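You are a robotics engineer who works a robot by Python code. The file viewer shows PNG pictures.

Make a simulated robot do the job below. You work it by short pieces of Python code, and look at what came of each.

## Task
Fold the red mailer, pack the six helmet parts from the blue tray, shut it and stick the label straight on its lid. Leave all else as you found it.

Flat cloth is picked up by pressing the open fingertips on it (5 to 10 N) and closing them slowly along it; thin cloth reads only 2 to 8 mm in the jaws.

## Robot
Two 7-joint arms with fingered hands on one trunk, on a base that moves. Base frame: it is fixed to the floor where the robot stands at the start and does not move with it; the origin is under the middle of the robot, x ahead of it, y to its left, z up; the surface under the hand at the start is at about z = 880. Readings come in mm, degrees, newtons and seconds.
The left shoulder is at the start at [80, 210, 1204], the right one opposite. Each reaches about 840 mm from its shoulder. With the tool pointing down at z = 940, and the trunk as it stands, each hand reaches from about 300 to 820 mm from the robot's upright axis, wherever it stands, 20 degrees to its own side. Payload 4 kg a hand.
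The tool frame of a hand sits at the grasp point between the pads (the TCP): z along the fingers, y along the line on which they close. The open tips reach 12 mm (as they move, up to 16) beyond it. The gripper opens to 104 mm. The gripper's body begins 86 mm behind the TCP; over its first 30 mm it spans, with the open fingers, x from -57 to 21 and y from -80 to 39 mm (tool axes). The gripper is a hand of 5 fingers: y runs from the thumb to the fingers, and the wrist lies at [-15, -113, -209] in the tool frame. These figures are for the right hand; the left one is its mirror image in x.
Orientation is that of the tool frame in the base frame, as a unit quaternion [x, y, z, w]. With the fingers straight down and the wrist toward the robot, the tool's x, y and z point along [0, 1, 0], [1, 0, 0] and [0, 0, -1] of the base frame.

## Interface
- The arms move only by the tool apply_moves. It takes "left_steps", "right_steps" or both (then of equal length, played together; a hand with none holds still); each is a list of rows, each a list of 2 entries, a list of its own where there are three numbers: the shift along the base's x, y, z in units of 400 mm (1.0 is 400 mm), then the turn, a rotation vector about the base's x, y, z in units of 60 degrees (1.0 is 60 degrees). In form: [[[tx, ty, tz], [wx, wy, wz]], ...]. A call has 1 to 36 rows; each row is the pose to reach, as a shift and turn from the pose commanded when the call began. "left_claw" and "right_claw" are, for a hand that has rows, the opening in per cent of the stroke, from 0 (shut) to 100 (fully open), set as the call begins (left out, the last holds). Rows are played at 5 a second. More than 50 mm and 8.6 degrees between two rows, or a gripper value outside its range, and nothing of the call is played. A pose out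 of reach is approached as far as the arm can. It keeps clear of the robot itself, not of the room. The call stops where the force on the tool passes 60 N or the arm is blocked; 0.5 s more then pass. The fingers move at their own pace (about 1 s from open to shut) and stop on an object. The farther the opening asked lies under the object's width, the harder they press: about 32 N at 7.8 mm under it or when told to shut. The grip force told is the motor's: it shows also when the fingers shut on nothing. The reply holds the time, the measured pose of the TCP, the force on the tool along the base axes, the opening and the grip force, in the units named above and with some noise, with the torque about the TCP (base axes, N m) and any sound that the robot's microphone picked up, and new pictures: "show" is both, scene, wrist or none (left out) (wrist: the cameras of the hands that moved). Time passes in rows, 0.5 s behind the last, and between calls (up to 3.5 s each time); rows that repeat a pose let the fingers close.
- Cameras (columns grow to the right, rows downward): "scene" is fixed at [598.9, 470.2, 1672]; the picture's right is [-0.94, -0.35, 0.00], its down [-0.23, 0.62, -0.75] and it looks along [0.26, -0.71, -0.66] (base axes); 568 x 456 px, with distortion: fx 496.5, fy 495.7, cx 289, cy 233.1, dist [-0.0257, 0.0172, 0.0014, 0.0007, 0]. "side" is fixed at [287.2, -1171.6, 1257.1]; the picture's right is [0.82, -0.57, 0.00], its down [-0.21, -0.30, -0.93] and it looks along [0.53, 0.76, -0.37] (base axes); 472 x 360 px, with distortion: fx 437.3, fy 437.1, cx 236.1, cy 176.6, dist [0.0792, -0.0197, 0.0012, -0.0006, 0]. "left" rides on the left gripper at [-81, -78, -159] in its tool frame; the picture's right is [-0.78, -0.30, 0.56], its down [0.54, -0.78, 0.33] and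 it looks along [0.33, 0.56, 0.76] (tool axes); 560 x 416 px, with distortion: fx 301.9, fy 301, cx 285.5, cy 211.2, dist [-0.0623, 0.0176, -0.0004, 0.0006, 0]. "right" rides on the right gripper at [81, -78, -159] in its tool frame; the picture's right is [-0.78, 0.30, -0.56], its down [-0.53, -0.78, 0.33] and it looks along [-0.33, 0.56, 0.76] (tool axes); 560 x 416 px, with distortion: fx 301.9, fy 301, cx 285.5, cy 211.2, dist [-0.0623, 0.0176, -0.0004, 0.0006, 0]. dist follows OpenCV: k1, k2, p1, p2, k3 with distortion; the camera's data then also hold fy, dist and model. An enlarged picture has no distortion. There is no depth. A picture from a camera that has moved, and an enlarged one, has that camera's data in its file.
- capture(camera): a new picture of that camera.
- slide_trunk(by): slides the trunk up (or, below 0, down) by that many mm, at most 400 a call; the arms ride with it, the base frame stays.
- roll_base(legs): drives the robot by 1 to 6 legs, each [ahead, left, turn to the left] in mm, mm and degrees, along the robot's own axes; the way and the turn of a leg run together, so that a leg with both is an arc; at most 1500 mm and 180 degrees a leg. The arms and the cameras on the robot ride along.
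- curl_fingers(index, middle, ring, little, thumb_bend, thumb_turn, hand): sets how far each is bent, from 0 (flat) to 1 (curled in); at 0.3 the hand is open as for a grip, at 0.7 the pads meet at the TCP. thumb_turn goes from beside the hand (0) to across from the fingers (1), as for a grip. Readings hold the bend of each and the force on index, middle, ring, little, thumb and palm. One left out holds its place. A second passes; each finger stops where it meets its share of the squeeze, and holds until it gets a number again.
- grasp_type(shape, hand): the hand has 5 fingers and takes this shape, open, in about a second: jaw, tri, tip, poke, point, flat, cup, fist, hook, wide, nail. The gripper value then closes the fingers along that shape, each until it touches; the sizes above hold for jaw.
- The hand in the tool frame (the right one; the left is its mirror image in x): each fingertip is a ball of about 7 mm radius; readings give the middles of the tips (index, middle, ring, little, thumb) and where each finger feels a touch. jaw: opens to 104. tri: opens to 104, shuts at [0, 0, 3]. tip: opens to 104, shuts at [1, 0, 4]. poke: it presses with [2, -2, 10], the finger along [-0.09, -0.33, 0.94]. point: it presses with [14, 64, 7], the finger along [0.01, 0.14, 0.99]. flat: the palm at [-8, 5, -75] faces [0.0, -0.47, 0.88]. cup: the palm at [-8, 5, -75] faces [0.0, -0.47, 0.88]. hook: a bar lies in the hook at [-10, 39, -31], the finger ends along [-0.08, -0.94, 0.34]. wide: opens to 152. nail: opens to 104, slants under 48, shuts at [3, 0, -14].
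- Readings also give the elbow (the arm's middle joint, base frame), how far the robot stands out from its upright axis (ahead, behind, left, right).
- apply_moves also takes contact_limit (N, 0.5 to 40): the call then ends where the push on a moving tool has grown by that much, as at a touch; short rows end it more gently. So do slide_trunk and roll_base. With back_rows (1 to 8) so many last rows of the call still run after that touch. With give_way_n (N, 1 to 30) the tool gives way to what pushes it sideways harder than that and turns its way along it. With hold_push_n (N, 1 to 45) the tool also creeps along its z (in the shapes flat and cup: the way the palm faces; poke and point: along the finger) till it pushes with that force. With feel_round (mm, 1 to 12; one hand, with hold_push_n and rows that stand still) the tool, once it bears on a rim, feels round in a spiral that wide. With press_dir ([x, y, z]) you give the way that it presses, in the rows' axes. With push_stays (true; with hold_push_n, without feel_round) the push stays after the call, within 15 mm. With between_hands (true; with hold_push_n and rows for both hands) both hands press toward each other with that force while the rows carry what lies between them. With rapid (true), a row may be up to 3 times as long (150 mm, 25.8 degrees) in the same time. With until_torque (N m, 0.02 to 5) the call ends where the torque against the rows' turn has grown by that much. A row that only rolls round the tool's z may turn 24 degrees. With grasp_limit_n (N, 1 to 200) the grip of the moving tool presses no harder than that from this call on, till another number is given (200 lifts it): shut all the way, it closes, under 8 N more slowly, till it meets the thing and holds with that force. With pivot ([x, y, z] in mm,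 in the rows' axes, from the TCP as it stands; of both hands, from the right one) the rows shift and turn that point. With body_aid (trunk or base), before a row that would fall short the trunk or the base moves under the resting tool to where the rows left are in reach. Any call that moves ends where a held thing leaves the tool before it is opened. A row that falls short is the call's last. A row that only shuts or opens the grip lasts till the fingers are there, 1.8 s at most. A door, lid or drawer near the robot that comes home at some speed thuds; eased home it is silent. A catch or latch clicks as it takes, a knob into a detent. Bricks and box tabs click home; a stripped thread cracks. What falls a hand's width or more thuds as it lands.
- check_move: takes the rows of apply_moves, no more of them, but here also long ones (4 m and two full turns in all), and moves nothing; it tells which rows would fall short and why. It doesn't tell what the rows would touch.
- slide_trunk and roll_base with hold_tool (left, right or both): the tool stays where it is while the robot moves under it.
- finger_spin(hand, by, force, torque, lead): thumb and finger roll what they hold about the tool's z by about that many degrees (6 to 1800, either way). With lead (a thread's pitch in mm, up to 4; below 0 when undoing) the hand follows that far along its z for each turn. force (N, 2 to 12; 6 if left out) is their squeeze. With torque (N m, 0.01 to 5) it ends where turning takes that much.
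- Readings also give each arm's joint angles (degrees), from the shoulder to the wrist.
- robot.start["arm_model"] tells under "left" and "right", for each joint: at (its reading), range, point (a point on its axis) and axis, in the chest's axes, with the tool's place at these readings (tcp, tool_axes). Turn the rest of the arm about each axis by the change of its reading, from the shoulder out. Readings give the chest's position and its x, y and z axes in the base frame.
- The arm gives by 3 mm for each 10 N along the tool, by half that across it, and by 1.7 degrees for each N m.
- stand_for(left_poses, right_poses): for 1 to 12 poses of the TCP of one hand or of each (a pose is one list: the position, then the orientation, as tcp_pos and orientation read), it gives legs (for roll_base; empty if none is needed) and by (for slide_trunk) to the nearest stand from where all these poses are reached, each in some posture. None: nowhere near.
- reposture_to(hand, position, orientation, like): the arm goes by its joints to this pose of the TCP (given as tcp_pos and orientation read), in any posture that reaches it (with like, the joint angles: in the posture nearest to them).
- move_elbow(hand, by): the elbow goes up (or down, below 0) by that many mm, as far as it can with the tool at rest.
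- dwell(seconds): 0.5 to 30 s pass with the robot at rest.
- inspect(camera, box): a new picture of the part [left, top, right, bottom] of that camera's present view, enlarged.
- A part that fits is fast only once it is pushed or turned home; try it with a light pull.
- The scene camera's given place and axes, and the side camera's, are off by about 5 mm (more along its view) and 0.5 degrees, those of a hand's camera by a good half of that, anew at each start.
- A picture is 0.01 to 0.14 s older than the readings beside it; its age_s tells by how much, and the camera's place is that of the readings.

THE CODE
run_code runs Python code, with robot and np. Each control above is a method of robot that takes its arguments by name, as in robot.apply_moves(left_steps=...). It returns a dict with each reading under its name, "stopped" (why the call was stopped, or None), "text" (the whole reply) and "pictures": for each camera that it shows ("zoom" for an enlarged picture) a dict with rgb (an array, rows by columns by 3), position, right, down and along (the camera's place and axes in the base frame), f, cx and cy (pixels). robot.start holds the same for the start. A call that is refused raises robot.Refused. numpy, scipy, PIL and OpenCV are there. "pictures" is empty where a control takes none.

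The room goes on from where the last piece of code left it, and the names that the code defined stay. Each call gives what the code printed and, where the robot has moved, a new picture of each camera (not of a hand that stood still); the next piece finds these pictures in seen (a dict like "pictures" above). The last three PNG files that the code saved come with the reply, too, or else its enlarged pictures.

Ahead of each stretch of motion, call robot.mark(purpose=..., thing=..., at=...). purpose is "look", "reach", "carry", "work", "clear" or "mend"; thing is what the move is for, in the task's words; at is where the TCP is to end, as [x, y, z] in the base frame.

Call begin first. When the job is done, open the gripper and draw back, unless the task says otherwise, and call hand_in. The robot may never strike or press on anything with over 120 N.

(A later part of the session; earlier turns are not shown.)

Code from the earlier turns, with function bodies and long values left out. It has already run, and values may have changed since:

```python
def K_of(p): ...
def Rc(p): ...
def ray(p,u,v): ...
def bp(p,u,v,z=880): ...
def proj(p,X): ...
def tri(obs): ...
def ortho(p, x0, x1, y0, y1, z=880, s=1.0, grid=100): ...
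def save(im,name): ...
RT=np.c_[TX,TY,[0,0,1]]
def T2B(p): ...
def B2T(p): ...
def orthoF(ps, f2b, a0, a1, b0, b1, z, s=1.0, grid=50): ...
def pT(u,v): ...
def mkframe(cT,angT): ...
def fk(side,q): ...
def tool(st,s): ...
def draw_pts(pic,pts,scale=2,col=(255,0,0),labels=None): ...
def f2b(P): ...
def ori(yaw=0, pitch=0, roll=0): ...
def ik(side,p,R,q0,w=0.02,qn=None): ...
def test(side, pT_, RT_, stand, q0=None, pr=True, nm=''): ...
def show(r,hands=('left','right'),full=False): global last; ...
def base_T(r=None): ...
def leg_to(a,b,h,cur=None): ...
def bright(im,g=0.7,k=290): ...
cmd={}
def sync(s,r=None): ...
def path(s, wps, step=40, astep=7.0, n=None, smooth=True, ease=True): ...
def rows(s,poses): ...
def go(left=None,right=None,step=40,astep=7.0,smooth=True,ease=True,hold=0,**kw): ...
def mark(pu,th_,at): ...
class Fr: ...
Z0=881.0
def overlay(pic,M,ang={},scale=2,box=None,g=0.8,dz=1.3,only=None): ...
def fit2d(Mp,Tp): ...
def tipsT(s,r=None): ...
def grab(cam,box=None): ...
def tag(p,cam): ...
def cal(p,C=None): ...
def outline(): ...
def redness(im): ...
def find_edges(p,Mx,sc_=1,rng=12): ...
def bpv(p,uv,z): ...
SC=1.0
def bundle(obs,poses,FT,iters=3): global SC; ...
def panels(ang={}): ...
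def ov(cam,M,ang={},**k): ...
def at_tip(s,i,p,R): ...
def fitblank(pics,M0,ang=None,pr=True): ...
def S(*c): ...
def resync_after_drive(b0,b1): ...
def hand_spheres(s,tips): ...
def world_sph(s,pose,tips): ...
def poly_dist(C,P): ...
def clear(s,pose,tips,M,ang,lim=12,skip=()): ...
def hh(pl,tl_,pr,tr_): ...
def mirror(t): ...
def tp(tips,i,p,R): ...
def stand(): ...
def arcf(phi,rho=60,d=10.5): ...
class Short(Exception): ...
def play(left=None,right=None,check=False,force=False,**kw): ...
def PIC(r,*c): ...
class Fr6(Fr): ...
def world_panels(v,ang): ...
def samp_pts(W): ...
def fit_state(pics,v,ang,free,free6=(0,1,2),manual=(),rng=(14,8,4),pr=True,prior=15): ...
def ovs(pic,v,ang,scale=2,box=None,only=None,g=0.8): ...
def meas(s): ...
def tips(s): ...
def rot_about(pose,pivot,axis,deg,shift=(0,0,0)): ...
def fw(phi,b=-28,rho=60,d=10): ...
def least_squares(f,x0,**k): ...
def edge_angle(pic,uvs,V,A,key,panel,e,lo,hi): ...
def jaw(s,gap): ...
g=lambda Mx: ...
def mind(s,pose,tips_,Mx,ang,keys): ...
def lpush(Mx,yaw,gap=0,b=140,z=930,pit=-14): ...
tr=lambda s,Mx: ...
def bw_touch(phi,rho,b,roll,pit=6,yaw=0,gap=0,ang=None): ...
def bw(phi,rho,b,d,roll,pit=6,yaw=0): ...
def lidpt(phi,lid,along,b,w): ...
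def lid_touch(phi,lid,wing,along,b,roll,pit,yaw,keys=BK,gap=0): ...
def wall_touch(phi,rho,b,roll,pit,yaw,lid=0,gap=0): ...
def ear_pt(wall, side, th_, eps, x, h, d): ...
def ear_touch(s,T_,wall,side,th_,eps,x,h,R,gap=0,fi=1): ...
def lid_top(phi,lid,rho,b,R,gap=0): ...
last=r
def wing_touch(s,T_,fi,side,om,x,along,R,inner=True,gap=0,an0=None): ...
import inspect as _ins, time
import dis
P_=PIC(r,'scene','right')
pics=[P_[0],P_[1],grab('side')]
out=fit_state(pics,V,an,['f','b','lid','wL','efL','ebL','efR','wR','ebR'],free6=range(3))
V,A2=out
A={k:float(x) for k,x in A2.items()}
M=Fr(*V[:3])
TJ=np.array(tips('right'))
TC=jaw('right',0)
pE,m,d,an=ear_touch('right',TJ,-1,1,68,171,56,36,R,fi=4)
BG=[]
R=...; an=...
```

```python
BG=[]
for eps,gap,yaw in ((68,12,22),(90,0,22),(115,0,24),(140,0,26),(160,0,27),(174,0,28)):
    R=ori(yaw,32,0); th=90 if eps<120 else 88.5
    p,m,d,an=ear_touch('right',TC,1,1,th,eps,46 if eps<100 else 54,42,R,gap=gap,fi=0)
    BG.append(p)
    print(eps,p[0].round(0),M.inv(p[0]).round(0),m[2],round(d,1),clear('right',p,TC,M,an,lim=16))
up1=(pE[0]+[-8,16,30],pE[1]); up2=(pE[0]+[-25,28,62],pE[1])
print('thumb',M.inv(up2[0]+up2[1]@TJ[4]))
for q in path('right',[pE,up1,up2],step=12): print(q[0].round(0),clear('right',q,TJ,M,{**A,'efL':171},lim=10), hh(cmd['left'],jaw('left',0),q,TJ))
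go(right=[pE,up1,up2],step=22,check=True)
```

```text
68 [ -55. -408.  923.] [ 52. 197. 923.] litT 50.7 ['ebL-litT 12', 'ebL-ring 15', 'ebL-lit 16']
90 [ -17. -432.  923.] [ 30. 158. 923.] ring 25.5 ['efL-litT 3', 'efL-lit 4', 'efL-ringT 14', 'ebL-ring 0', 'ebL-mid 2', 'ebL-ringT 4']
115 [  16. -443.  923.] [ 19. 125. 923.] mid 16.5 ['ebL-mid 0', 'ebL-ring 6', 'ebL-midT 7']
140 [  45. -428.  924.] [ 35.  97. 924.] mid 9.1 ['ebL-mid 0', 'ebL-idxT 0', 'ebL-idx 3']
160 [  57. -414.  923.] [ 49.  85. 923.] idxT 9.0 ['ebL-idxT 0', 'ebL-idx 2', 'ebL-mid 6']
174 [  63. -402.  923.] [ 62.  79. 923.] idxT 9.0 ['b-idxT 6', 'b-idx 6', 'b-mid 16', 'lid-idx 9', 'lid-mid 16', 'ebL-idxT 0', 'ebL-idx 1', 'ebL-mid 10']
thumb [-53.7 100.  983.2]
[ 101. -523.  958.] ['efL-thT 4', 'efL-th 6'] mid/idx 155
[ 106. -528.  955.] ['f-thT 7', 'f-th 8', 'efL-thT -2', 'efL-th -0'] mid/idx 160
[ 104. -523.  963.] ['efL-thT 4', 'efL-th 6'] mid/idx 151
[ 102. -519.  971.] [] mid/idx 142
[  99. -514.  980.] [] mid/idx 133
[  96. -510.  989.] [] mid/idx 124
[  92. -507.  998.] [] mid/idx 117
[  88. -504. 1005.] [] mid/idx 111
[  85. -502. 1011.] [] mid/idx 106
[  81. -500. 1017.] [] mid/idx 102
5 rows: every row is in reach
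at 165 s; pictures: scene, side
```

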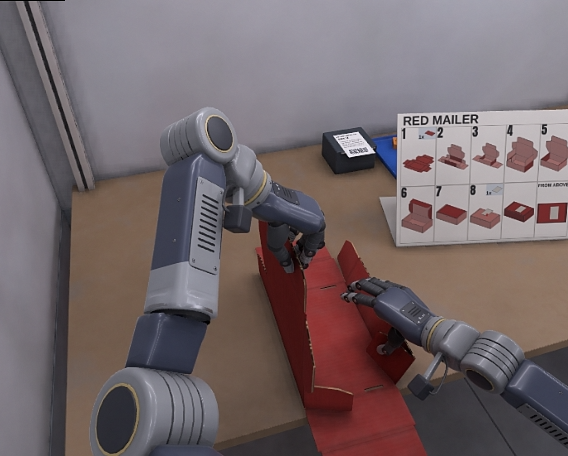

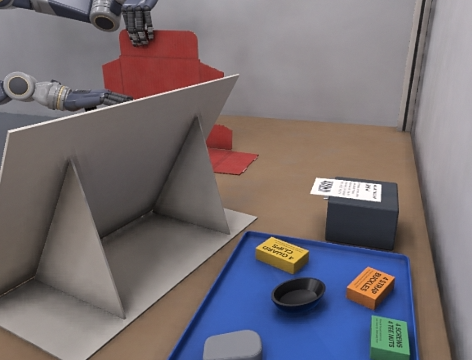

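```python
mark('work','red mailer: near front ear, pressed in and let go',up2[0])
pp=path('right',[pE],step=8)+[pE]
c0=cmd['right']; cmd['right']=pE; pp+=path('right',[up1,up2],step=20); cmd['right']=c0
r=play(right=pp)
show(r)
P_=PIC(r,'scene','right')
V,A=fit_state([P_[0],P_[1],grab('side')],V,A,['f','b','lid','wL','efL','ebL','efR','wR','ebR'],free6=range(3)); A={k:float(x) for k,x in A.items()}; M=Fr(*V[:3])
save(ovs(P_[0],V,A,scale=3,box=(230,220,480,456)),'a.png'); save(ovs(P_[1],V,A,scale=2),'b.png')
```

```text
off right [2.8 4.1 3.1] ang 0.5
t 166.7 stopped None {}
  right T [  83.6 -495.8 1020.1] yaw,pitch,roll [23.9 35.6 -0.1] F [-0.8  0.5 -1.3] gap 95.5 grip 0.1 ff [0.0, 0.0, 0.2, 0.0, 0.0, 0.0] elbow [-316. -776. 1004.] q [ 26.  24. -59.  99.  -1. -40.  22.]
t 166.7 stopped None {}
  left T [  84.7 -381.4 1158.6] yaw,pitch,roll [-94.2   0.1  -0.1] F [-0.8 -0.6  8.9] gap 0.0 grip 32.0 ff [21.8, 4.0, 2.9, 2.3, 31.1, 0.0] elbow [-141. -173. 1227.] q [  22.   82.  -47.   52.   91. -103.  -63.]
  right T [  83.6 -495.8 1020.1] yaw,pitch,roll [23.9 35.6 -0.1] F [-0.8  0.5 -1.3] gap 95.5 grip 0.1 ff [0.0, 0.0, 0.2, 0.0, 0.0, 0.0] elbow [-316. -776. 1004.] q [ 26.  24. -59.  99.  -1. -40.  22.]
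pose [ 140.4 -465.9   88.4    0.5    0.     0. ] {'f': 71.0, 'efL': 91.9, 'efR': -6.1, 'b': 89.9, 'lid': 0.2, 'wL': -7.2, 'tuck': -2.0, 'ebL': 66.4, 'wR': -0.6, 'ebR': -2.1} [102, 88, 85] med 0.56
at 167 s; pictures: scene, right, side, a.png, b.png
```

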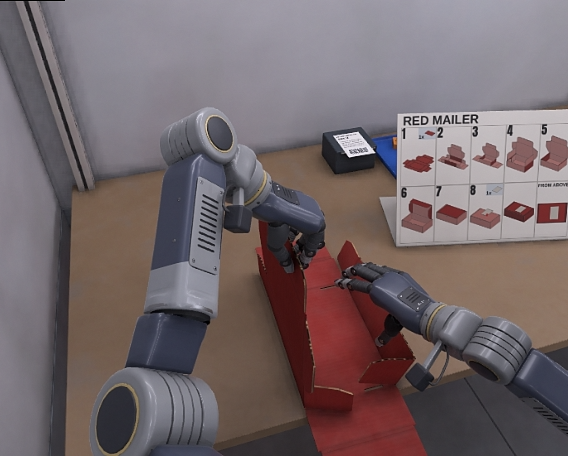

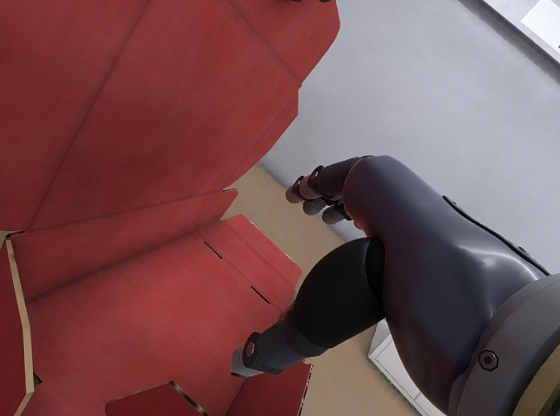

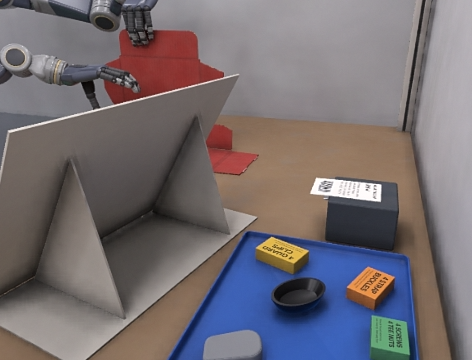

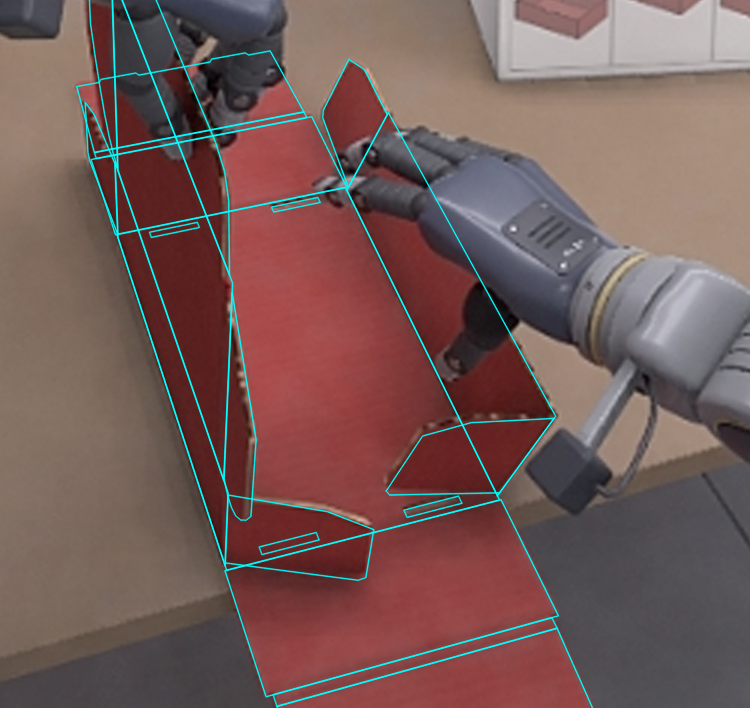

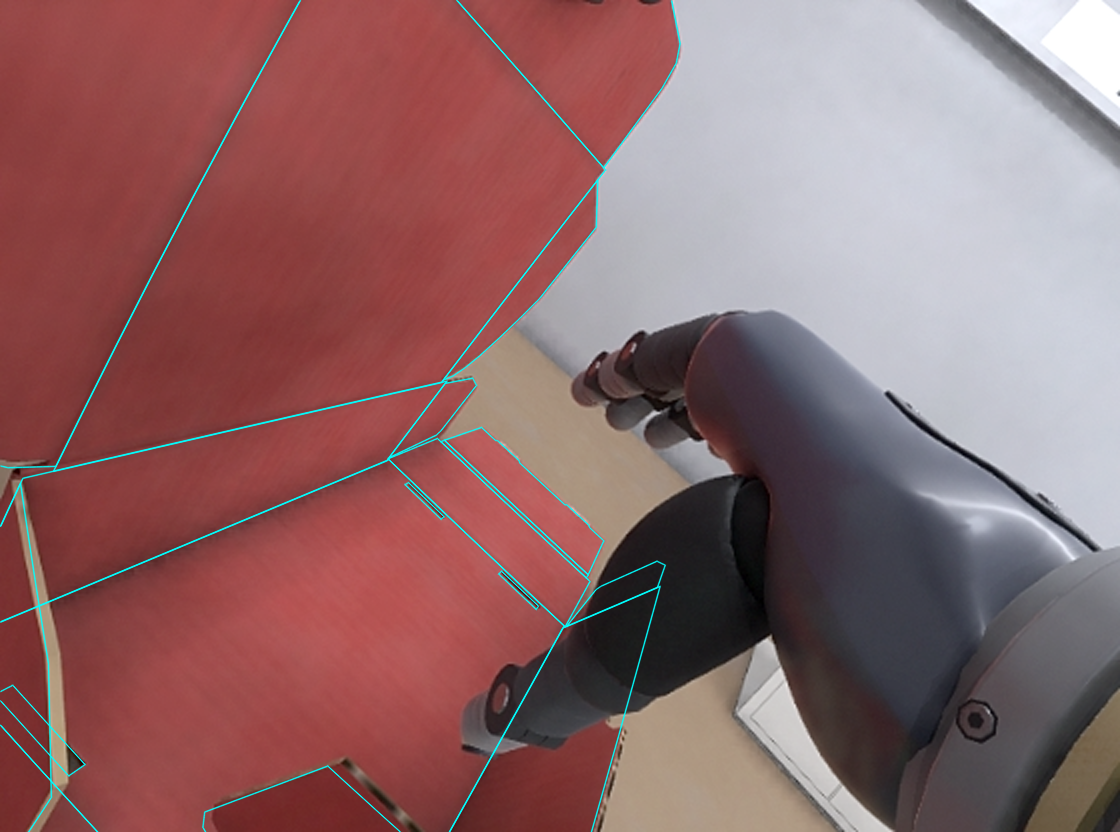

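```python
cmd['right']=(cmd['right'][0]+[1.7,2.4,2.4],cmd['right'][1])
A['efL']=93
BG=[]
for eps,gap,yaw in ((67,10,22),(90,0,22),(115,0,24),(140,0,26),(157,0,27),(169,0,28)):
    R=ori(yaw,32,0); th=90 if eps<120 else 89
    p,m,d,an=ear_touch('right',TC,1,1,th,eps,46 if eps<100 else 54,42,R,gap=gap,fi=0)
    BG.append(p)
    print(eps,p[0].round(0),M.inv(p[0]).round(0),m[2],round(d,1),clear('right',p,TC,M,an,lim=12))
w1=(M([5,165,1005]),BG[0][1]); w2=(M([38,205,968]),BG[0][1])
pp=path('right',[w1,w2,BG[0]],step=14)
for i,q in enumerate(pp):
    g_=max(0,96-i*12); print(g_,M.inv(q[0]).round(0),clear('right',q,jaw('right',g_),M,A,lim=14),clear('right',q,jaw('right',min(96,g_+40)),M,A,lim=5))
go(right=[w1,w2]+BG,step=24,check=True)
```

```text
67 [ -54. -408.  923.] [ 53. 196. 923.] litT 49.4 ['ebL-litT 10']
90 [ -17. -432.  923.] [ 30. 158. 923.] ring 25.5 ['efL-litT 11', 'ebL-ring 0', 'ebL-mid 2', 'ebL-ringT 4']
115 [  16. -443.  923.] [ 19. 125. 923.] mid 16.6 ['efL-lit 5', 'efL-litT 10', 'ebL-mid 0', 'ebL-ring 6', 'ebL-midT 7']
140 [  45. -429.  923.] [ 34.  97. 923.] mid 9.2 ['ebL-mid 0', 'ebL-idxT 0', 'ebL-idx 3']
157 [  56. -417.  923.] [ 47.  86. 923.] idxT 9.0 ['ebL-idxT 0', 'ebL-idx 2', 'ebL-mid 5']
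169 [  61. -407.  923.] [ 57.  81. 923.] idxT 9.0 ['b-idxT 10', 'b-idx 11', 'ebL-idxT 0', 'ebL-idx 1', 'ebL-mid 8']
96 [ -28.   63. 1023.] [] []
84 [ -26.   72. 1022.] [] []
72 [ -25.   81. 1022.] [] []
60 [ -23.   91. 1021.] [] []
48 [ -20.  101. 1020.] [] []
36 [ -17.  112. 1018.] [] []
24 [ -13.  123. 1016.] [] []
12 [  -9.  135. 1014.] [] []
0 [  -4.  146. 1011.] [] []
0 [   1.  158. 1007.] [] []
0 [   7.  169. 1003.] [] []
0 [ 14. 179. 998.] [] []
0 [ 20. 189. 992.] [] []
0 [ 26. 197. 985.] [] []
0 [ 33. 203. 977.] [] []
0 [ 38. 205. 967.] [] []
0 [ 43. 205. 958.] [] []
0 [ 46. 204. 948.] [] []
0 [ 49. 202. 939.] [] []
0 [ 51. 200. 931.] ['ebL-litT 14'] []
0 [ 53. 196. 923.] ['ebL-litT 9', 'ebL-ring 13', 'ebL-lit 13'] ['ebL-litT -1', 'ebL-ring 3', 'ebL-ringT 3']
20 rows: every row is in reach
at 169 s; pictures: scene, side
```

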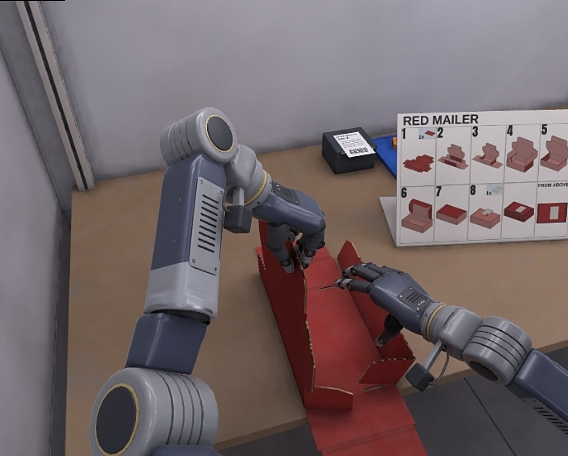

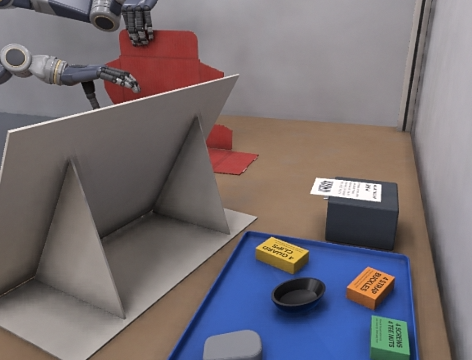

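```python
mark('work','red mailer: near back ear, folded in',BG[-1][0])
r=go(right=[w1,w2]+BG,step=24,hold=1,rc=0)
show(r)
P_=PIC(r,'scene','right')
A['ebL']=168
V,A=fit_state([P_[0],P_[1],grab('side')],V,A,['f','b','lid','wL','efR','wR','ebR'],free6=range(3)); A={k:float(x) for k,x in A.items()}; M=Fr(*V[:3])
save(ovs(P_[0],V,A,scale=3,box=(230,220,480,456)),'a.png'); save(ovs(P_[1],V,A,scale=2),'b.png')
```

```text
off right [-1.  -3.5 -2.3] ang 0.4
t 173.6 stopped None {}
  right T [  60.4 -410.4  920.7] yaw,pitch,roll [27.7 31.7 -0. ] F [ 0.3 -0.9 -0.6] gap 0.1 grip 25.0 ff [0.0, 0.0, 0.0, 0.0, 0.1, 0.0] elbow [-301. -753. 1003.] q [ 12.  24. -64.  82. -20. -33.  45.]
t 173.6 stopped None {}
  left T [  84.7 -381.4 1158.8] yaw,pitch,roll [-94.2   0.2  -0. ] F [0.3 0.8 8.3] gap 0.0 grip 31.5 ff [20.5, 4.5, 2.0, 2.0, 29.4, 0.0] elbow [-139. -170. 1226.] q [  22.   82.  -47.   52.   91. -103.  -63.]
  right T [  60.4 -410.4  920.7] yaw,pitch,roll [27.7 31.7 -0. ] F [ 0.3 -0.9 -0.6] gap 0.1 grip 25.0 ff [0.0, 0.0, 0.0, 0.0, 0.1, 0.0] elbow [-301. -753. 1003.] q [ 12.  24. -64.  82. -20. -33.  45.]
pose [ 140.4 -465.1   88.4    0.5    0.     0. ] {'f': 70.5, 'efL': 93.0, 'efR': -6.4, 'b': 88.5, 'lid': 2.4, 'wL': -5.8, 'tuck': -2.0, 'ebL': 168.0, 'wR': 0.9, 'ebR': -2.1} [110, 52, 91] med 0.32
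at 174 s; pictures: scene, right, side, a.png, b.png
```

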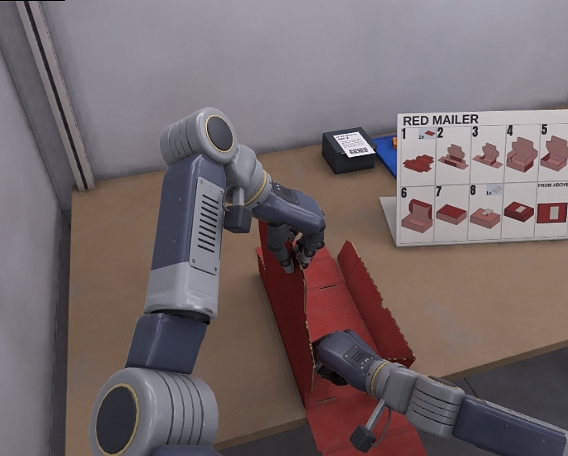

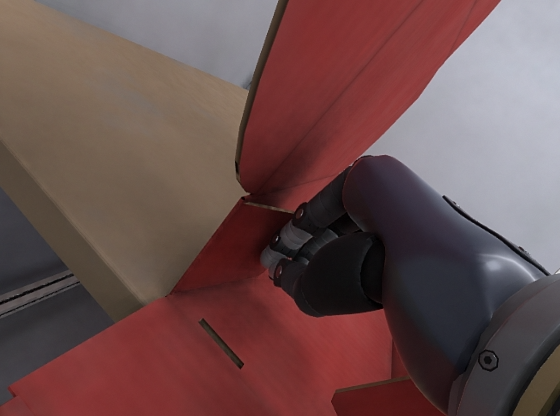

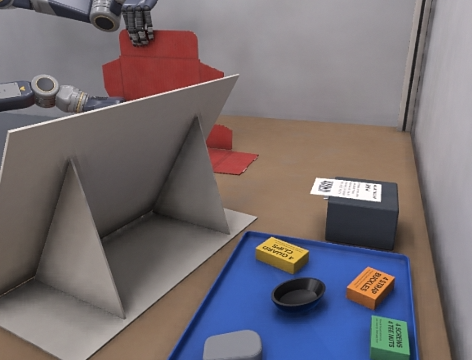

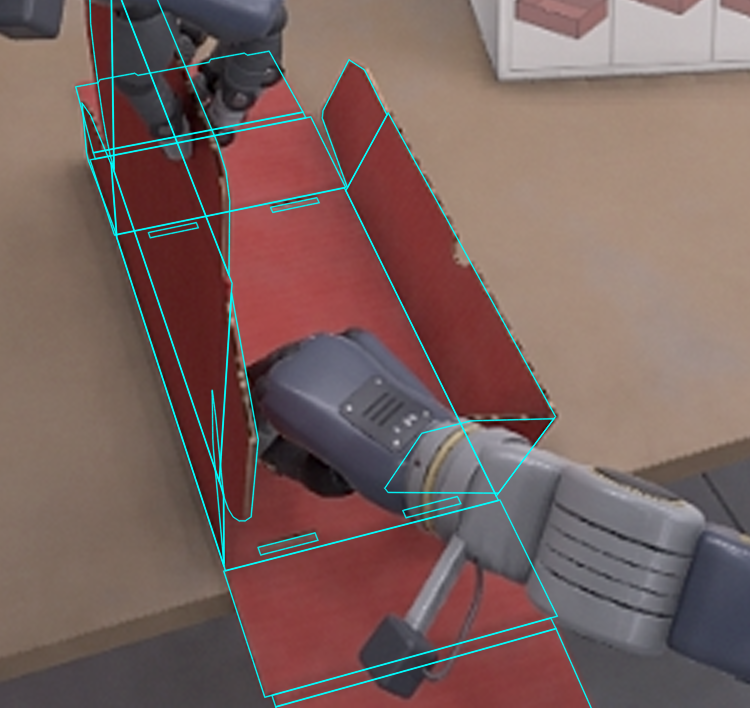

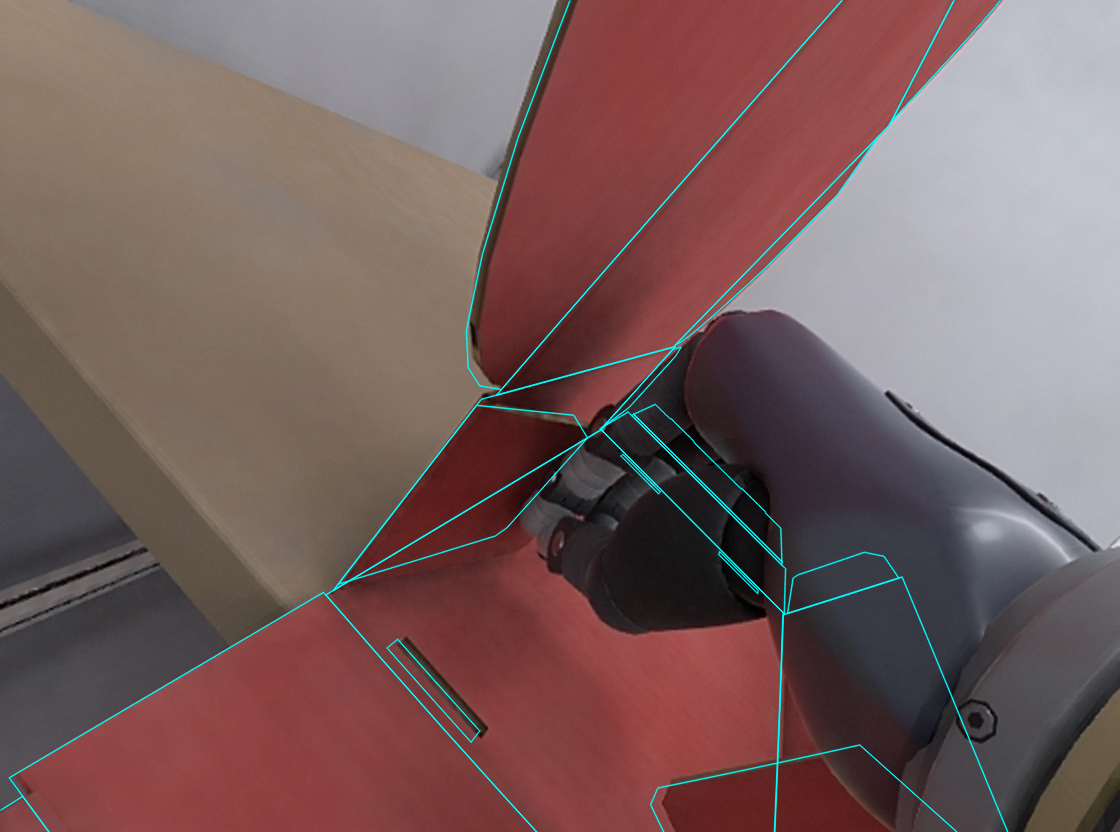

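```python
cmd['right']=(cmd['right'][0]-[1.7,2.4,2.4],cmd['right'][1])
def half(s,y):   # thumb shut, fingers open to tip y
    t=jaw(s,(y-7)/52*104); t[4]=jaw(s,0)[4]; return t
TH=half('right',51); print(TH.round(1))
qn=last['right_joint angles']; st_=stand(); print(st_)
print([ (j['at'],j['range']) for j in robot.start['arm_model']['right']['joints']] if 'joints' in robot.start['arm_model']['right'] else robot.start['arm_model']['right'].keys())
for yaw,pit in ((25,55),(35,55),(45,55),(35,45),(45,45),(55,50)):
    for b_ in (315,258):
        p=tp(TH,1,M([0,b_,852]),ori(yaw,pit,0))
        test('right',p[0],p[1],st_,qn,nm=str((yaw,pit,b_)))
```

```text
[[  6.   50.5   5.2]
 [-11.   51.1   5.8]
 [-28.1  51.2   2. ]
 [-42.8  49.5 -15.4]
 [  0.   -8.    3. ]]
(np.float64(-490.6969884020934), np.float64(-503.6082560613118), np.float64(-5151.724376664326), 1283.1)
dict_keys(['at', 'range', 'point', 'axis', 'slides', 'tcp', 'tool_axes'])
(25, 55, 315) right err 0 0 [ -81.   13.  -25.   46.  136.  -48. -140.] elbow [-677. -530.  987.] wrist [-418. -574.  841.]
(25, 55, 258) right err 0 0 [-80.  30. -59.  29.  -1.  47.  26.] elbow [-603. -587. 1018.] wrist [-361. -576.  841.]
(35, 55, 315) right err 0 0 [ -85.   20.  -14.   36.  122.  -61. -132.] elbow [-641. -541.  995.] wrist [-394. -615.  841.]
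(35, 55, 258) right err 0 0 [ -98.   37.   25.   11.   97.  -67. -139.] elbow [-552. -529. 1032.] wrist [-337. -616.  841.]
(45, 55, 315) right err 0 0 [ -90.   31.    5.   19.  102.  -76. -132.] elbow [-584. -548. 1017.] wrist [-363. -650.  841.]
(45, 55, 258) right err 10 3 [ -92.   44.   30.    2.   80.  -71. -138.] elbow [-526. -553. 1055.] wrist [-318. -642.  857.]
(35, 45, 315) right err 0 0 [ -70.   17.  -34.   52.  111.  -48. -115.] elbow [-668. -554.  992.] wrist [-392. -613.  888.]
(35, 45, 258) right err 0 0 [ -90.   28.  -10.   35.  108.  -51. -119.] elbow [-602. -546. 1009.] wrist [-335. -615.  888.]
(45, 45, 315) right err 0 0 [ -78.   25.  -23.   40.  106.  -62. -116.] elbow [-626. -567. 1004.] wrist [-362. -649.  888.]
(45, 45, 258) right err 0 0 [ -93.   40.    8.   15.   90.  -66. -124.] elbow [-544. -553. 1041.] wrist [-305. -650.  888.]
(55, 50, 315) right err 0 0 [ -87.   44.   22.    3.   74.  -81. -133.] elbow [-532. -572. 1056.] wrist [-327. -680.  864.]
(55, 50, 258) right err 17 5 [ -91.   48.   23.    2.   74.  -73. -131.] elbow [-514. -566. 1069.] wrist [-294. -664.  889.]
at 174 s; pictures: none, as the robot has not moved
```

```python
import types,builtins
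def gl(c):
    s=set(i.argval for i in dis.get_instructions(c) if i.opname=='LOAD_GLOBAL')
    for k in c.co_consts:
        if isinstance(k,types.CodeType): s|=gl(k)
    return s
dep={}
for k,v in list(globals().items()):
    fs=[v] if isinstance(v,types.FunctionType) else ([x for x in vars(v).values() if isinstance(x,types.FunctionType)] if isinstance(v,type) and k in('Fr',) else [])
    for f_ in fs:
        if f_.__globals__ is globals():
            for n_ in gl(f_.__code__):
                if n_ in globals() and not isinstance(globals()[n_],(types.FunctionType,types.ModuleType,type)): dep.setdefault(n_,[]).append(k)
for k,v in dep.items(): print(k,v)
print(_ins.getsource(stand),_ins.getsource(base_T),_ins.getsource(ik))
print(robot.start['arm_model']['right']['range'])
```

```text
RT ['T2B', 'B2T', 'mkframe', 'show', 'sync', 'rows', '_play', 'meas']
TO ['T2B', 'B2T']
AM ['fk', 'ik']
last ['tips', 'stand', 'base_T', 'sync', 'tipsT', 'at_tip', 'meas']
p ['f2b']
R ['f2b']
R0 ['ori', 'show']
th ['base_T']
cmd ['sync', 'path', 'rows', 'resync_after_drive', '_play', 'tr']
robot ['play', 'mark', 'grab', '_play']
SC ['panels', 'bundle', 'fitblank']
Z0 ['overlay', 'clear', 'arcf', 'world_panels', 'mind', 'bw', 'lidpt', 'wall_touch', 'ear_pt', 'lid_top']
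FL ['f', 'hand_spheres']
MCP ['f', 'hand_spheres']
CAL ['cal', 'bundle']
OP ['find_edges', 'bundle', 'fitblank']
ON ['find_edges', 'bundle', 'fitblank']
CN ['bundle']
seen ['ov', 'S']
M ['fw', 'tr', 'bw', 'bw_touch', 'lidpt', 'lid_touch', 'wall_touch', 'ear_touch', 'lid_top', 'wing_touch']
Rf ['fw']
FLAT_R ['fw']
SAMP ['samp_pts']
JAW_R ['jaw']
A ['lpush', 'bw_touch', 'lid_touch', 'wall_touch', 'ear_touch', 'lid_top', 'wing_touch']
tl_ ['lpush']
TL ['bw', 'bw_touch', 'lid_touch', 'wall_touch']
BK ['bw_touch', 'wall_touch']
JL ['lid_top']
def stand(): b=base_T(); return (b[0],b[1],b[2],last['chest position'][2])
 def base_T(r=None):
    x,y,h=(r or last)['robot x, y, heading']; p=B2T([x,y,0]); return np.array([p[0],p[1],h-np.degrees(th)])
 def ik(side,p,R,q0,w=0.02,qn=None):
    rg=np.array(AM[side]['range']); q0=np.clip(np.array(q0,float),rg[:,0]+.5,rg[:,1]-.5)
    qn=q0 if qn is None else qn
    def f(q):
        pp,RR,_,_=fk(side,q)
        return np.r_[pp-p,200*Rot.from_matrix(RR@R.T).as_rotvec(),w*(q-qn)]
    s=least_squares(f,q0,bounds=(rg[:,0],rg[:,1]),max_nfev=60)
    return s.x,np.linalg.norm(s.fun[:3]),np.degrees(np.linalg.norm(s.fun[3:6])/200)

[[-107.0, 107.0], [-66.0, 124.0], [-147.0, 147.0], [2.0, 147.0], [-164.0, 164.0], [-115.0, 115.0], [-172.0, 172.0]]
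at 174 s; pictures: none, as the robot has not moved
```

```python
TH0=float(np.degrees(np.arctan2(RT[1,0],RT[0,0]))); print(TH0)
def base_T(r=None):
    x,y,h=(r or last)['robot x, y, heading']; p=B2T([x,y,0]); return np.array([p[0],p[1],h-TH0])
st_=stand(); print(st_)
for yaw,pit in ((25,55),(35,55),(45,55),(35,45),(45,45),(55,50),(70,45)):
    for b_ in (315,258):
        p=tp(TH,1,M([0,b_,852]),ori(yaw,pit,0))
        test('right',p[0],p[1],st_,qn,nm=str((yaw,pit,b_)))
        c=robot.check_move(right_steps=rows('right',[(M([10,200,1000]),ori(30,40,0)),p])); print('    ',c['text'].split('\n')[0][:260])
```

```text
-52.4
(np.float64(-490.6969884020934), np.float64(-503.6082560613118), np.float64(0.0), 1283.1)
(25, 55, 315) right err 0 0 [ -54.  -20.  -19.   71. -126.  -62.  136.] elbow [-480. -815. 1009.] wrist [-418. -574.  841.]
     every row is in reach
(25, 55, 258) right err 0 0 [ -50.  -17.  -10.   71. -133.  -52.  142.] elbow [-480. -799. 1003.] wrist [-361. -576.  841.]
     every row is in reach
(35, 55, 315) right err 0 0 [  2. -33. -21.  74. -26.  48.   7.] elbow [-593. -714. 1042.] wrist [-394. -615.  841.]
     every row is in reach
(35, 55, 258) right err 0 0 [  5. -26. -22.  73. -30.  44.  13.] elbow [-560. -707. 1021.] wrist [-337. -616.  841.]
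     every row is in reach
(45, 55, 315) right err 0 0 [ -9. -30. -11.  75. -36.  49.  20.] elbow [-576. -742. 1032.] wrist [-363. -650.  841.]
     every row is in reach
(45, 55, 258) right err 0 0 [ -3. -22. -12.  73. -44.  48.  29.] elbow [-542. -724. 1012.] wrist [-306. -652.  841.]
     every row is in reach
(35, 45, 315) right err 0 0 [ -1. -38. -21.  87. -31.  31.  11.] elbow [-614. -722. 1059.] wrist [-392. -613.  888.]
     every row is in reach
(35, 45, 258) right err 0 0 [ -1. -30. -20.  85. -36.  26.  20.] elbow [-577. -721. 1031.] wrist [-335. -615.  888.]
     every row is in reach
(45, 45, 315) right err 0 0 [-16. -34. -10.  88. -41.  32.  27.] elbow [-589. -766. 1045.] wrist [-361. -649.  888.]
     every row is in reach
(45, 45, 258) right err 0 0 [-14. -25.  -7.  85. -52.  31.  41.] elbow [-555. -752. 1021.] wrist [-305. -650.  888.]
     every row is in reach
(55, 50, 315) right err 0 0 [-20. -28.  -0.  81. -52.  47.  39.] elbow [-563. -767. 1028.] wrist [-326. -680.  864.]
     every row is in reach
(55, 50, 258) right err 0 0 [ -7. -19.  -3.  77. -66.  51.  50.] elbow [-530. -728. 1007.] wrist [-269. -682.  864.]
     every row is in reach
(70, 45, 315) right err 0 0 [  36.  -23.  -19.   83.   77.  -81. -118.] elbow [-526. -639. 1015.] wrist [-263. -710.  888.]
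     every row is in reach
(70, 45, 258) right err 0 0 [  42.  -13.  -31.   76.   80.  -77. -114.] elbow [-482. -664.  995.] wrist [-206. -711.  888.]
     every row is in reach
at 174 s; pictures: scene, side
```

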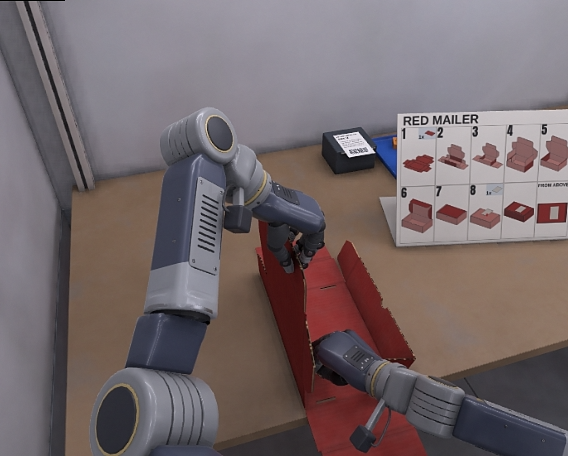

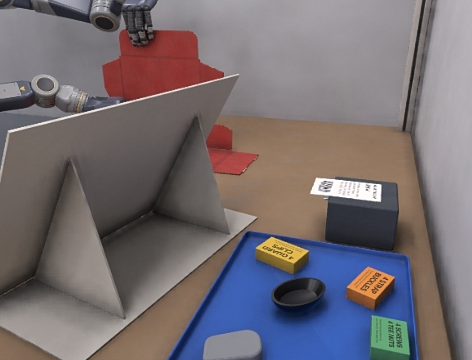

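```python
def flap_pt(side,o,psi,r,aM,d):
    o_=np.radians(o); s_=o_+np.radians(psi)/2; f_=o_+np.radians(psi); u=lambda x:np.array([np.cos(x),np.sin(x)])
    q=np.array([132*SC,0])+76*SC*u(o_)+6.5*SC*u(s_)+r*u(f_)+d*np.array([np.sin(f_),-np.cos(f_)])
    return np.array([aM,side*q[0],Z0+q[1]])
def flap_touch(s,T_,fi,side,o,psi,r,aM,R,gap=0,an0=None):
    n='L' if side>0 else 'R'; an={**(an0 or A),'o'+n:o,'i'+n:psi}; d=45
    for _ in range(25):
        p=tp(T_,fi,M(flap_pt(side,o,psi,r,aM,d)),R); m=mind(s,p,T_,M,an,['i'+n]); d-=0.7*(m[0]-gap)
    return p,m,d,an
A['ebL']=88
FG=[]
for o,psi,rr,aM,yaw,pit,gap in ((0,0,46,10,48,50,5),(14,12,46,10,46,50,0),(38,22,46,10,40,48,0),(62,26,46,10,32,46,0),(86,28,46,10,24,42,0),(90,50,47,8,18,34,0),(90,75,46,4,14,22,0),(90,100,46,0,12,10,0),(90,125,51,-4,10,4,0),(90,138,57,-6,10,3,0)):
    p,m,d,an=flap_touch('right',TH,1,1,o,psi,rr,aM,ori(yaw,pit,0),gap); FG.append(p)
    tw=M.inv(p[0]+TH@p[1].T)
    print(o,psi,M.inv(p[0]).round(0),m[2],round(d,1),'mid',tw[1].round(0),'th',tw[4].round(0),clear('right',p,TH,M,an,lim=12),hh(cmd['left'],jaw('left',0),p,TH))
```

```text
0 0 [-11. 291. 794.] palm 52.0 mid [ 10. 259. 829.] th [-13. 293. 786.] ['iL-palm 5', 'iL-mid 6', 'iL-lit 6'] idxT/mid 352
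14 12 [-10. 299. 856.] ring 33.4 mid [ 10. 266. 892.] th [-12. 301. 848.] ['iL-ring 0', 'iL-mid 1', 'iL-lit 6'] idxT/mid 311
38 22 [ -7. 274. 927.] litT 22.9 mid [ 10. 237. 961.] th [ -9. 276. 919.] ['iL-litT 0', 'iL-ring 4', 'iL-lit 4'] idxT/ring 245
62 26 [ -3. 225. 967.] ringT 16.4 mid [ 10. 186. 999.] th [ -5. 228. 959.] ['iL-ringT 0', 'iL-litT 3', 'iL-ring 6'] idxT/mid 184
86 28 [  2. 170. 980.] ringT 12.5 mid [  10.  128. 1010.] th [  0. 174. 972.] ['iL-ringT 0', 'iL-midT 4', 'iL-litT 10'] idxT/mid 137
90 50 [  3. 145. 976.] midT 9.0 mid [  8.  98. 999.] th [  1. 149. 969.] ['iL-midT 0', 'iL-ringT 0', 'iL-idxT 4'] idxT/mid 125
90 75 [  1. 136. 968.] midT 9.0 mid [  4.  85. 982.] th [ -0. 142. 963.] ['oL-thT 3', 'sL-thT 3', 'iL-midT 0', 'iL-idxT 2', 'iL-ringT 3'] idxT/idx 125
90 100 [ -1. 132. 959.] idxT 9.3 mid [ -0.  79. 962.] th [ -3. 139. 954.] ['ebL-thT 9', 'oL-thT -2', 'oL-th 7', 'sL-thT -1', 'sL-th 7', 'iL-idxT 0', 'iL-midT 0', 'iL-ringT 5'] idxT/palm 122
90 125 [ -4. 110. 969.] thT 45.1 mid [ -4.  58. 967.] th [ -5. 118. 966.] ['oL-thT 7', 'sL-thT 0', 'sL-th 10', 'iL-thT 0', 'iL-th 10'] idxT/palm 104
90 138 [ -6.  99. 956.] thT 54.4 mid [ -6.  46. 953.] th [ -7. 107. 952.] ['sL-th 6', 'sL-thT 10', 'iL-thT -0', 'iL-th 5'] idxT/palm 111
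at 174 s; pictures: none, as the robot has not moved
```

```python
FG=[]
for o,psi,rr,aM,yaw,pit,gap in ((0,0,56,10,36,56,4),(14,12,52,10,36,55,0),(38,22,48,10,34,52,0),(62,26,46,10,30,48,0),(86,28,46,10,24,42,0),(90,50,46,8,18,34,0),(90,75,44,4,14,22,0)):
    p,m,d,an=flap_touch('right',TH,1,1,o,psi,rr,aM,ori(yaw,pit,0),gap); FG.append(p)
    tw=M.inv(p[0]+TH@p[1].T)
    print(o,psi,M.inv(p[0]).round(0),m[2],round(d,1),'mid',tw[1].round(0),'th',tw[4].round(0),clear('right',p,TH,M,an,lim=12),hh(cmd['left'],jaw('left',0),p,TH))
def psi_of(s,p,T_,side=1,o=90):
    n='L' if side>0 else 'R'
    C,r_,nm=world_sph(s,p,T_); keep=[i for i,x in enumerate(nm) if not x.startswith('th')]; Cm=M.inv(C[keep])-[0,0,Z0]
    for psi in np.arange(180,0,-1.):
        d=poly_dist(Cm,panels({**A,'o'+n:o,'i'+n:psi})['i'+n])-r_[keep]-1.5
        if d.min()<0: return psi+1,nm[keep[d.argmin()]]
    return None,None
for z,yaw,pit,aM in ((954,11,11,0),(936,8,6,0),(919,7,4,0)):
    p=tp(TH,4,M([aM,141.5,z]),ori(yaw,pit,0)); FG.append(p); psi,w=psi_of('right',p,TH); tw=M.inv(p[0]+TH@p[1].T)
    print(psi,w,M.inv(p[0]).round(0),'mid',tw[1].round(0),clear('right',p,TH,M,{**A,'oL':90,'iL':psi},lim=16),hh(cmd['left'],jaw('left',0),p,TH))
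pre=(FG[0][0]+M.R@np.array([0,46,0.]),FG[0][1]); print(clear('right',pre,TH,M,A,lim=30),clear('right',pre,TC,M,A,lim=30))
e0=(cmd['right'][0]+[0,4,0],cmd['right'][1]); e1=(M([46,86,960]),ori(28,32,0)); e2=(M([32,120,992]),ori(29,34,0)); e3=(M([10,250,960]),ori(33,46,0)); e4=(pre[0]+[0,0,60],pre[1])
EX=[e0,e1,e2,e3,e4,pre]
for q in path('right',EX,step=25): print(M.inv(q[0]).round(0),clear('right',q,TC,M,{**A,'ebL':168},lim=12))
go(right=EX,step=40,check=True)
c=robot.check_move(right_steps=rows('right',EX+FG)); print(c['text'].split('\n')[0][:400])
```

```text
0 0 [ -2. 302. 798.] mid 43.9 mid [ 10. 269. 837.] th [ -3. 304. 790.] ['iL-mid 4', 'iL-ring 7'] idxT/mid 358
14 12 [ -2. 302. 863.] ring 25.1 mid [ 10. 268. 902.] th [ -3. 303. 855.] ['iL-ring 0', 'iL-mid 2', 'iL-litT 4'] idxT/mid 309
38 22 [ -2. 270. 928.] litT 18.5 mid [ 10. 235. 965.] th [ -4. 272. 920.] ['iL-litT 0', 'iL-ringT 2', 'iL-ring 2'] idxT/mid 242
62 26 [ -1. 224. 965.] ringT 15.7 mid [ 10. 185. 999.] th [ -2. 227. 957.] ['iL-ringT 0', 'iL-litT 4', 'iL-midT 7'] idxT/mid 184
86 28 [  2. 170. 980.] ringT 12.5 mid [  10.  128. 1010.] th [  0. 174. 972.] ['iL-ringT 0', 'iL-midT 4', 'iL-litT 10'] idxT/mid 137
90 50 [  3. 145. 975.] midT 9.0 mid [  8.  99. 999.] th [  1. 150. 968.] ['iL-midT 0', 'iL-ringT 0', 'iL-idxT 4'] idxT/mid 126
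90 75 [  1. 138. 968.] midT 9.0 mid [  4.  87. 982.] th [ -0. 144. 962.] ['oL-thT 4', 'sL-thT 4', 'iL-midT 0', 'iL-idxT 2', 'iL-ringT 3'] idxT/idx 126
100.0 idxT [  2. 134. 958.] mid [  2.  82. 962.] ['ebL-thT 9', 'oL-thT 1', 'oL-th 9', 'sL-thT 1', 'sL-th 9', 'iL-idxT 0', 'iL-midT 1', 'iL-ringT 5'] idxT/palm 123
128.0 idxT [  1. 134. 940.] mid [ -1.  81. 939.] ['ebL-thT 3', 'ebL-th 9', 'oL-thT 1', 'oL-th 5', 'sL-th 6', 'sL-thT 13', 'iL-idxT 1', 'iL-midT 2', 'iL-ringT 7'] idxT/palm 135
143.0 idxT [  1. 134. 923.] mid [ -2.  81. 920.] ['efL-thT 12', 'ebL-thT 3', 'ebL-th 6', 'oL-thT 1', 'oL-th 4', 'sL-th 11', 'iL-idxT 1', 'iL-midT 3', 'iL-idx 4'] idxT/palm 148
[] []
[ 52.  84. 930.] ['ebL-idxT 5', 'ebL-idx 6']
[ 49.  85. 945.] ['ebL-idxT 8', 'ebL-idx 11']
[ 46.  86. 961.] []
[ 41.  94. 975.] []
[ 36. 106. 987.] []
[ 31. 124. 992.] []
[ 27. 143. 990.] []
[ 23. 163. 987.] []
[ 19. 184. 982.] []
[ 16. 206. 976.] []
[ 13. 227. 969.] []
[ 10. 249. 961.] []
[  8. 269. 950.] []
[  5. 288. 938.] []
[  3. 305. 925.] []
[  1. 320. 911.] []
[ -0. 333. 896.] []
[ -1. 343. 880.] []
[ -2. 348. 862.] []
[ -2. 348. 845.] []
[ -2. 348. 829.] []
[ -2. 348. 813.] []
[ -2. 348. 798.] []
14 rows: every row is in reach
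every row is in reach
at 174 s; pictures: scene, side
```

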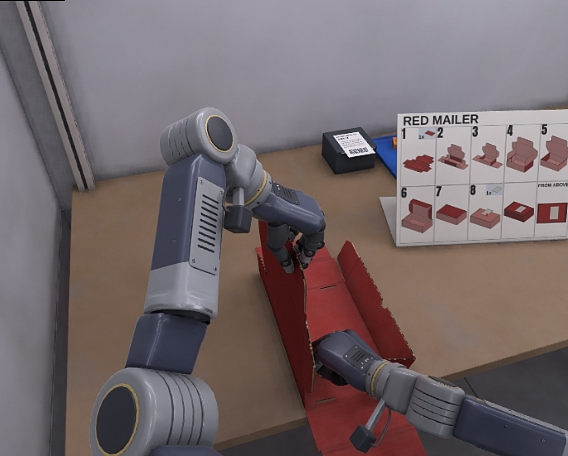

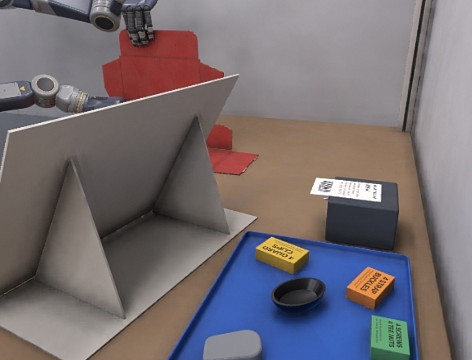

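```python
mark('reach','red mailer: near side flap, from below',pre[0])
pp=[e0,e0]; c0=cmd['right']; cmd['right']=e0; pp+=path('right',EX[1:],step=38); cmd['right']=c0
r=play(right=pp)
show(r,('right',))
P_=PIC(r,'scene','right')
r=robot.curl_fingers(hand='right',index=0.36,middle=0.36,ring=0.36,little=0.36); show(r,('left','right'))
print(np.array(tips('right')).round(1))
V,A=fit_state([P_[0],P_[1],grab('side')],V,A,['f','b','lid','wL','efL','ebL','efR','wR','ebR','oL'],free6=range(3)); A={k:float(x) for k,x in A.items()}; M=Fr(*V[:3])
save(ovs(P_[0],V,A,scale=3,box=(230,220,480,456)),'a.png'); save(ovs(grab('right'),V,A,scale=2),'b.png')
```

```text
off right [-0.7  2.7  5. ] ang 0.4
t 178.2 stopped None {}
  right T [-208.3 -454.2  803. ] yaw,pitch,roll [36.  55.6 -0.1] F [-0.8  0.3  0.3] gap 0.1 grip 25.1 ff [0.1, 0.0, 0.1, 0.0, 0.1, 0.0] elbow [-524. -795. 1021.] q [-33. -25. -17.  70.  16.  49. -19.]
t 178.2 stopped None {}
  right T [-208.3 -454.2  803. ] yaw,pitch,roll [36.  55.6 -0.1] F [-0.8  0.3  0.3] gap 0.1 grip 25.1 ff [0.1, 0.0, 0.1, 0.0, 0.1, 0.0] elbow [-524. -795. 1021.] q [-33. -25. -17.  70.  16.  49. -19.]
t 179.4 stopped None {}
  left T [  84.6 -381.5 1158.6] yaw,pitch,roll [-94.2   0.2  -0. ] F [0.3 0.  8.1] gap 0.0 grip 31.9 ff [22.6, 4.2, 1.5, 2.2, 31.1, 0.1] elbow [-138. -173. 1229.] q [  22.   82.  -47.   51.   91. -102.  -63.]
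  right T [-208.3 -454.2  803. ] yaw,pitch,roll [36.  55.6 -0.1] F [0.  0.4 0.8] gap 9.8 grip 0.1 ff [0.0, 0.0, 0.0, 0.0, 0.1, 0.1] elbow [-524. -795. 1021.] q [-33. -25. -17.  70.  16.  49. -19.]
[[  4.9  39.1   5.4]
 [-11.1  35.1   5.9]
 [-27.6  40.6   3.1]
 [-41.5  46.6 -14.9]
 [  3.9  26.  -14.2]]
pose [ 140.1 -465.6   88.4    0.5    0.     0. ] {'f': 70.9, 'efL': 90.5, 'efR': -6.4, 'b': 87.5, 'lid': 3.4, 'wL': -6.1, 'tuck': -2.0, 'ebL': 96.6, 'wR': -0.4, 'ebR': -1.7, 'oL': 0.3} [119, 73, 93] med 0.33
at 179 s; pictures: scene, right, side, a.png, b.png
```

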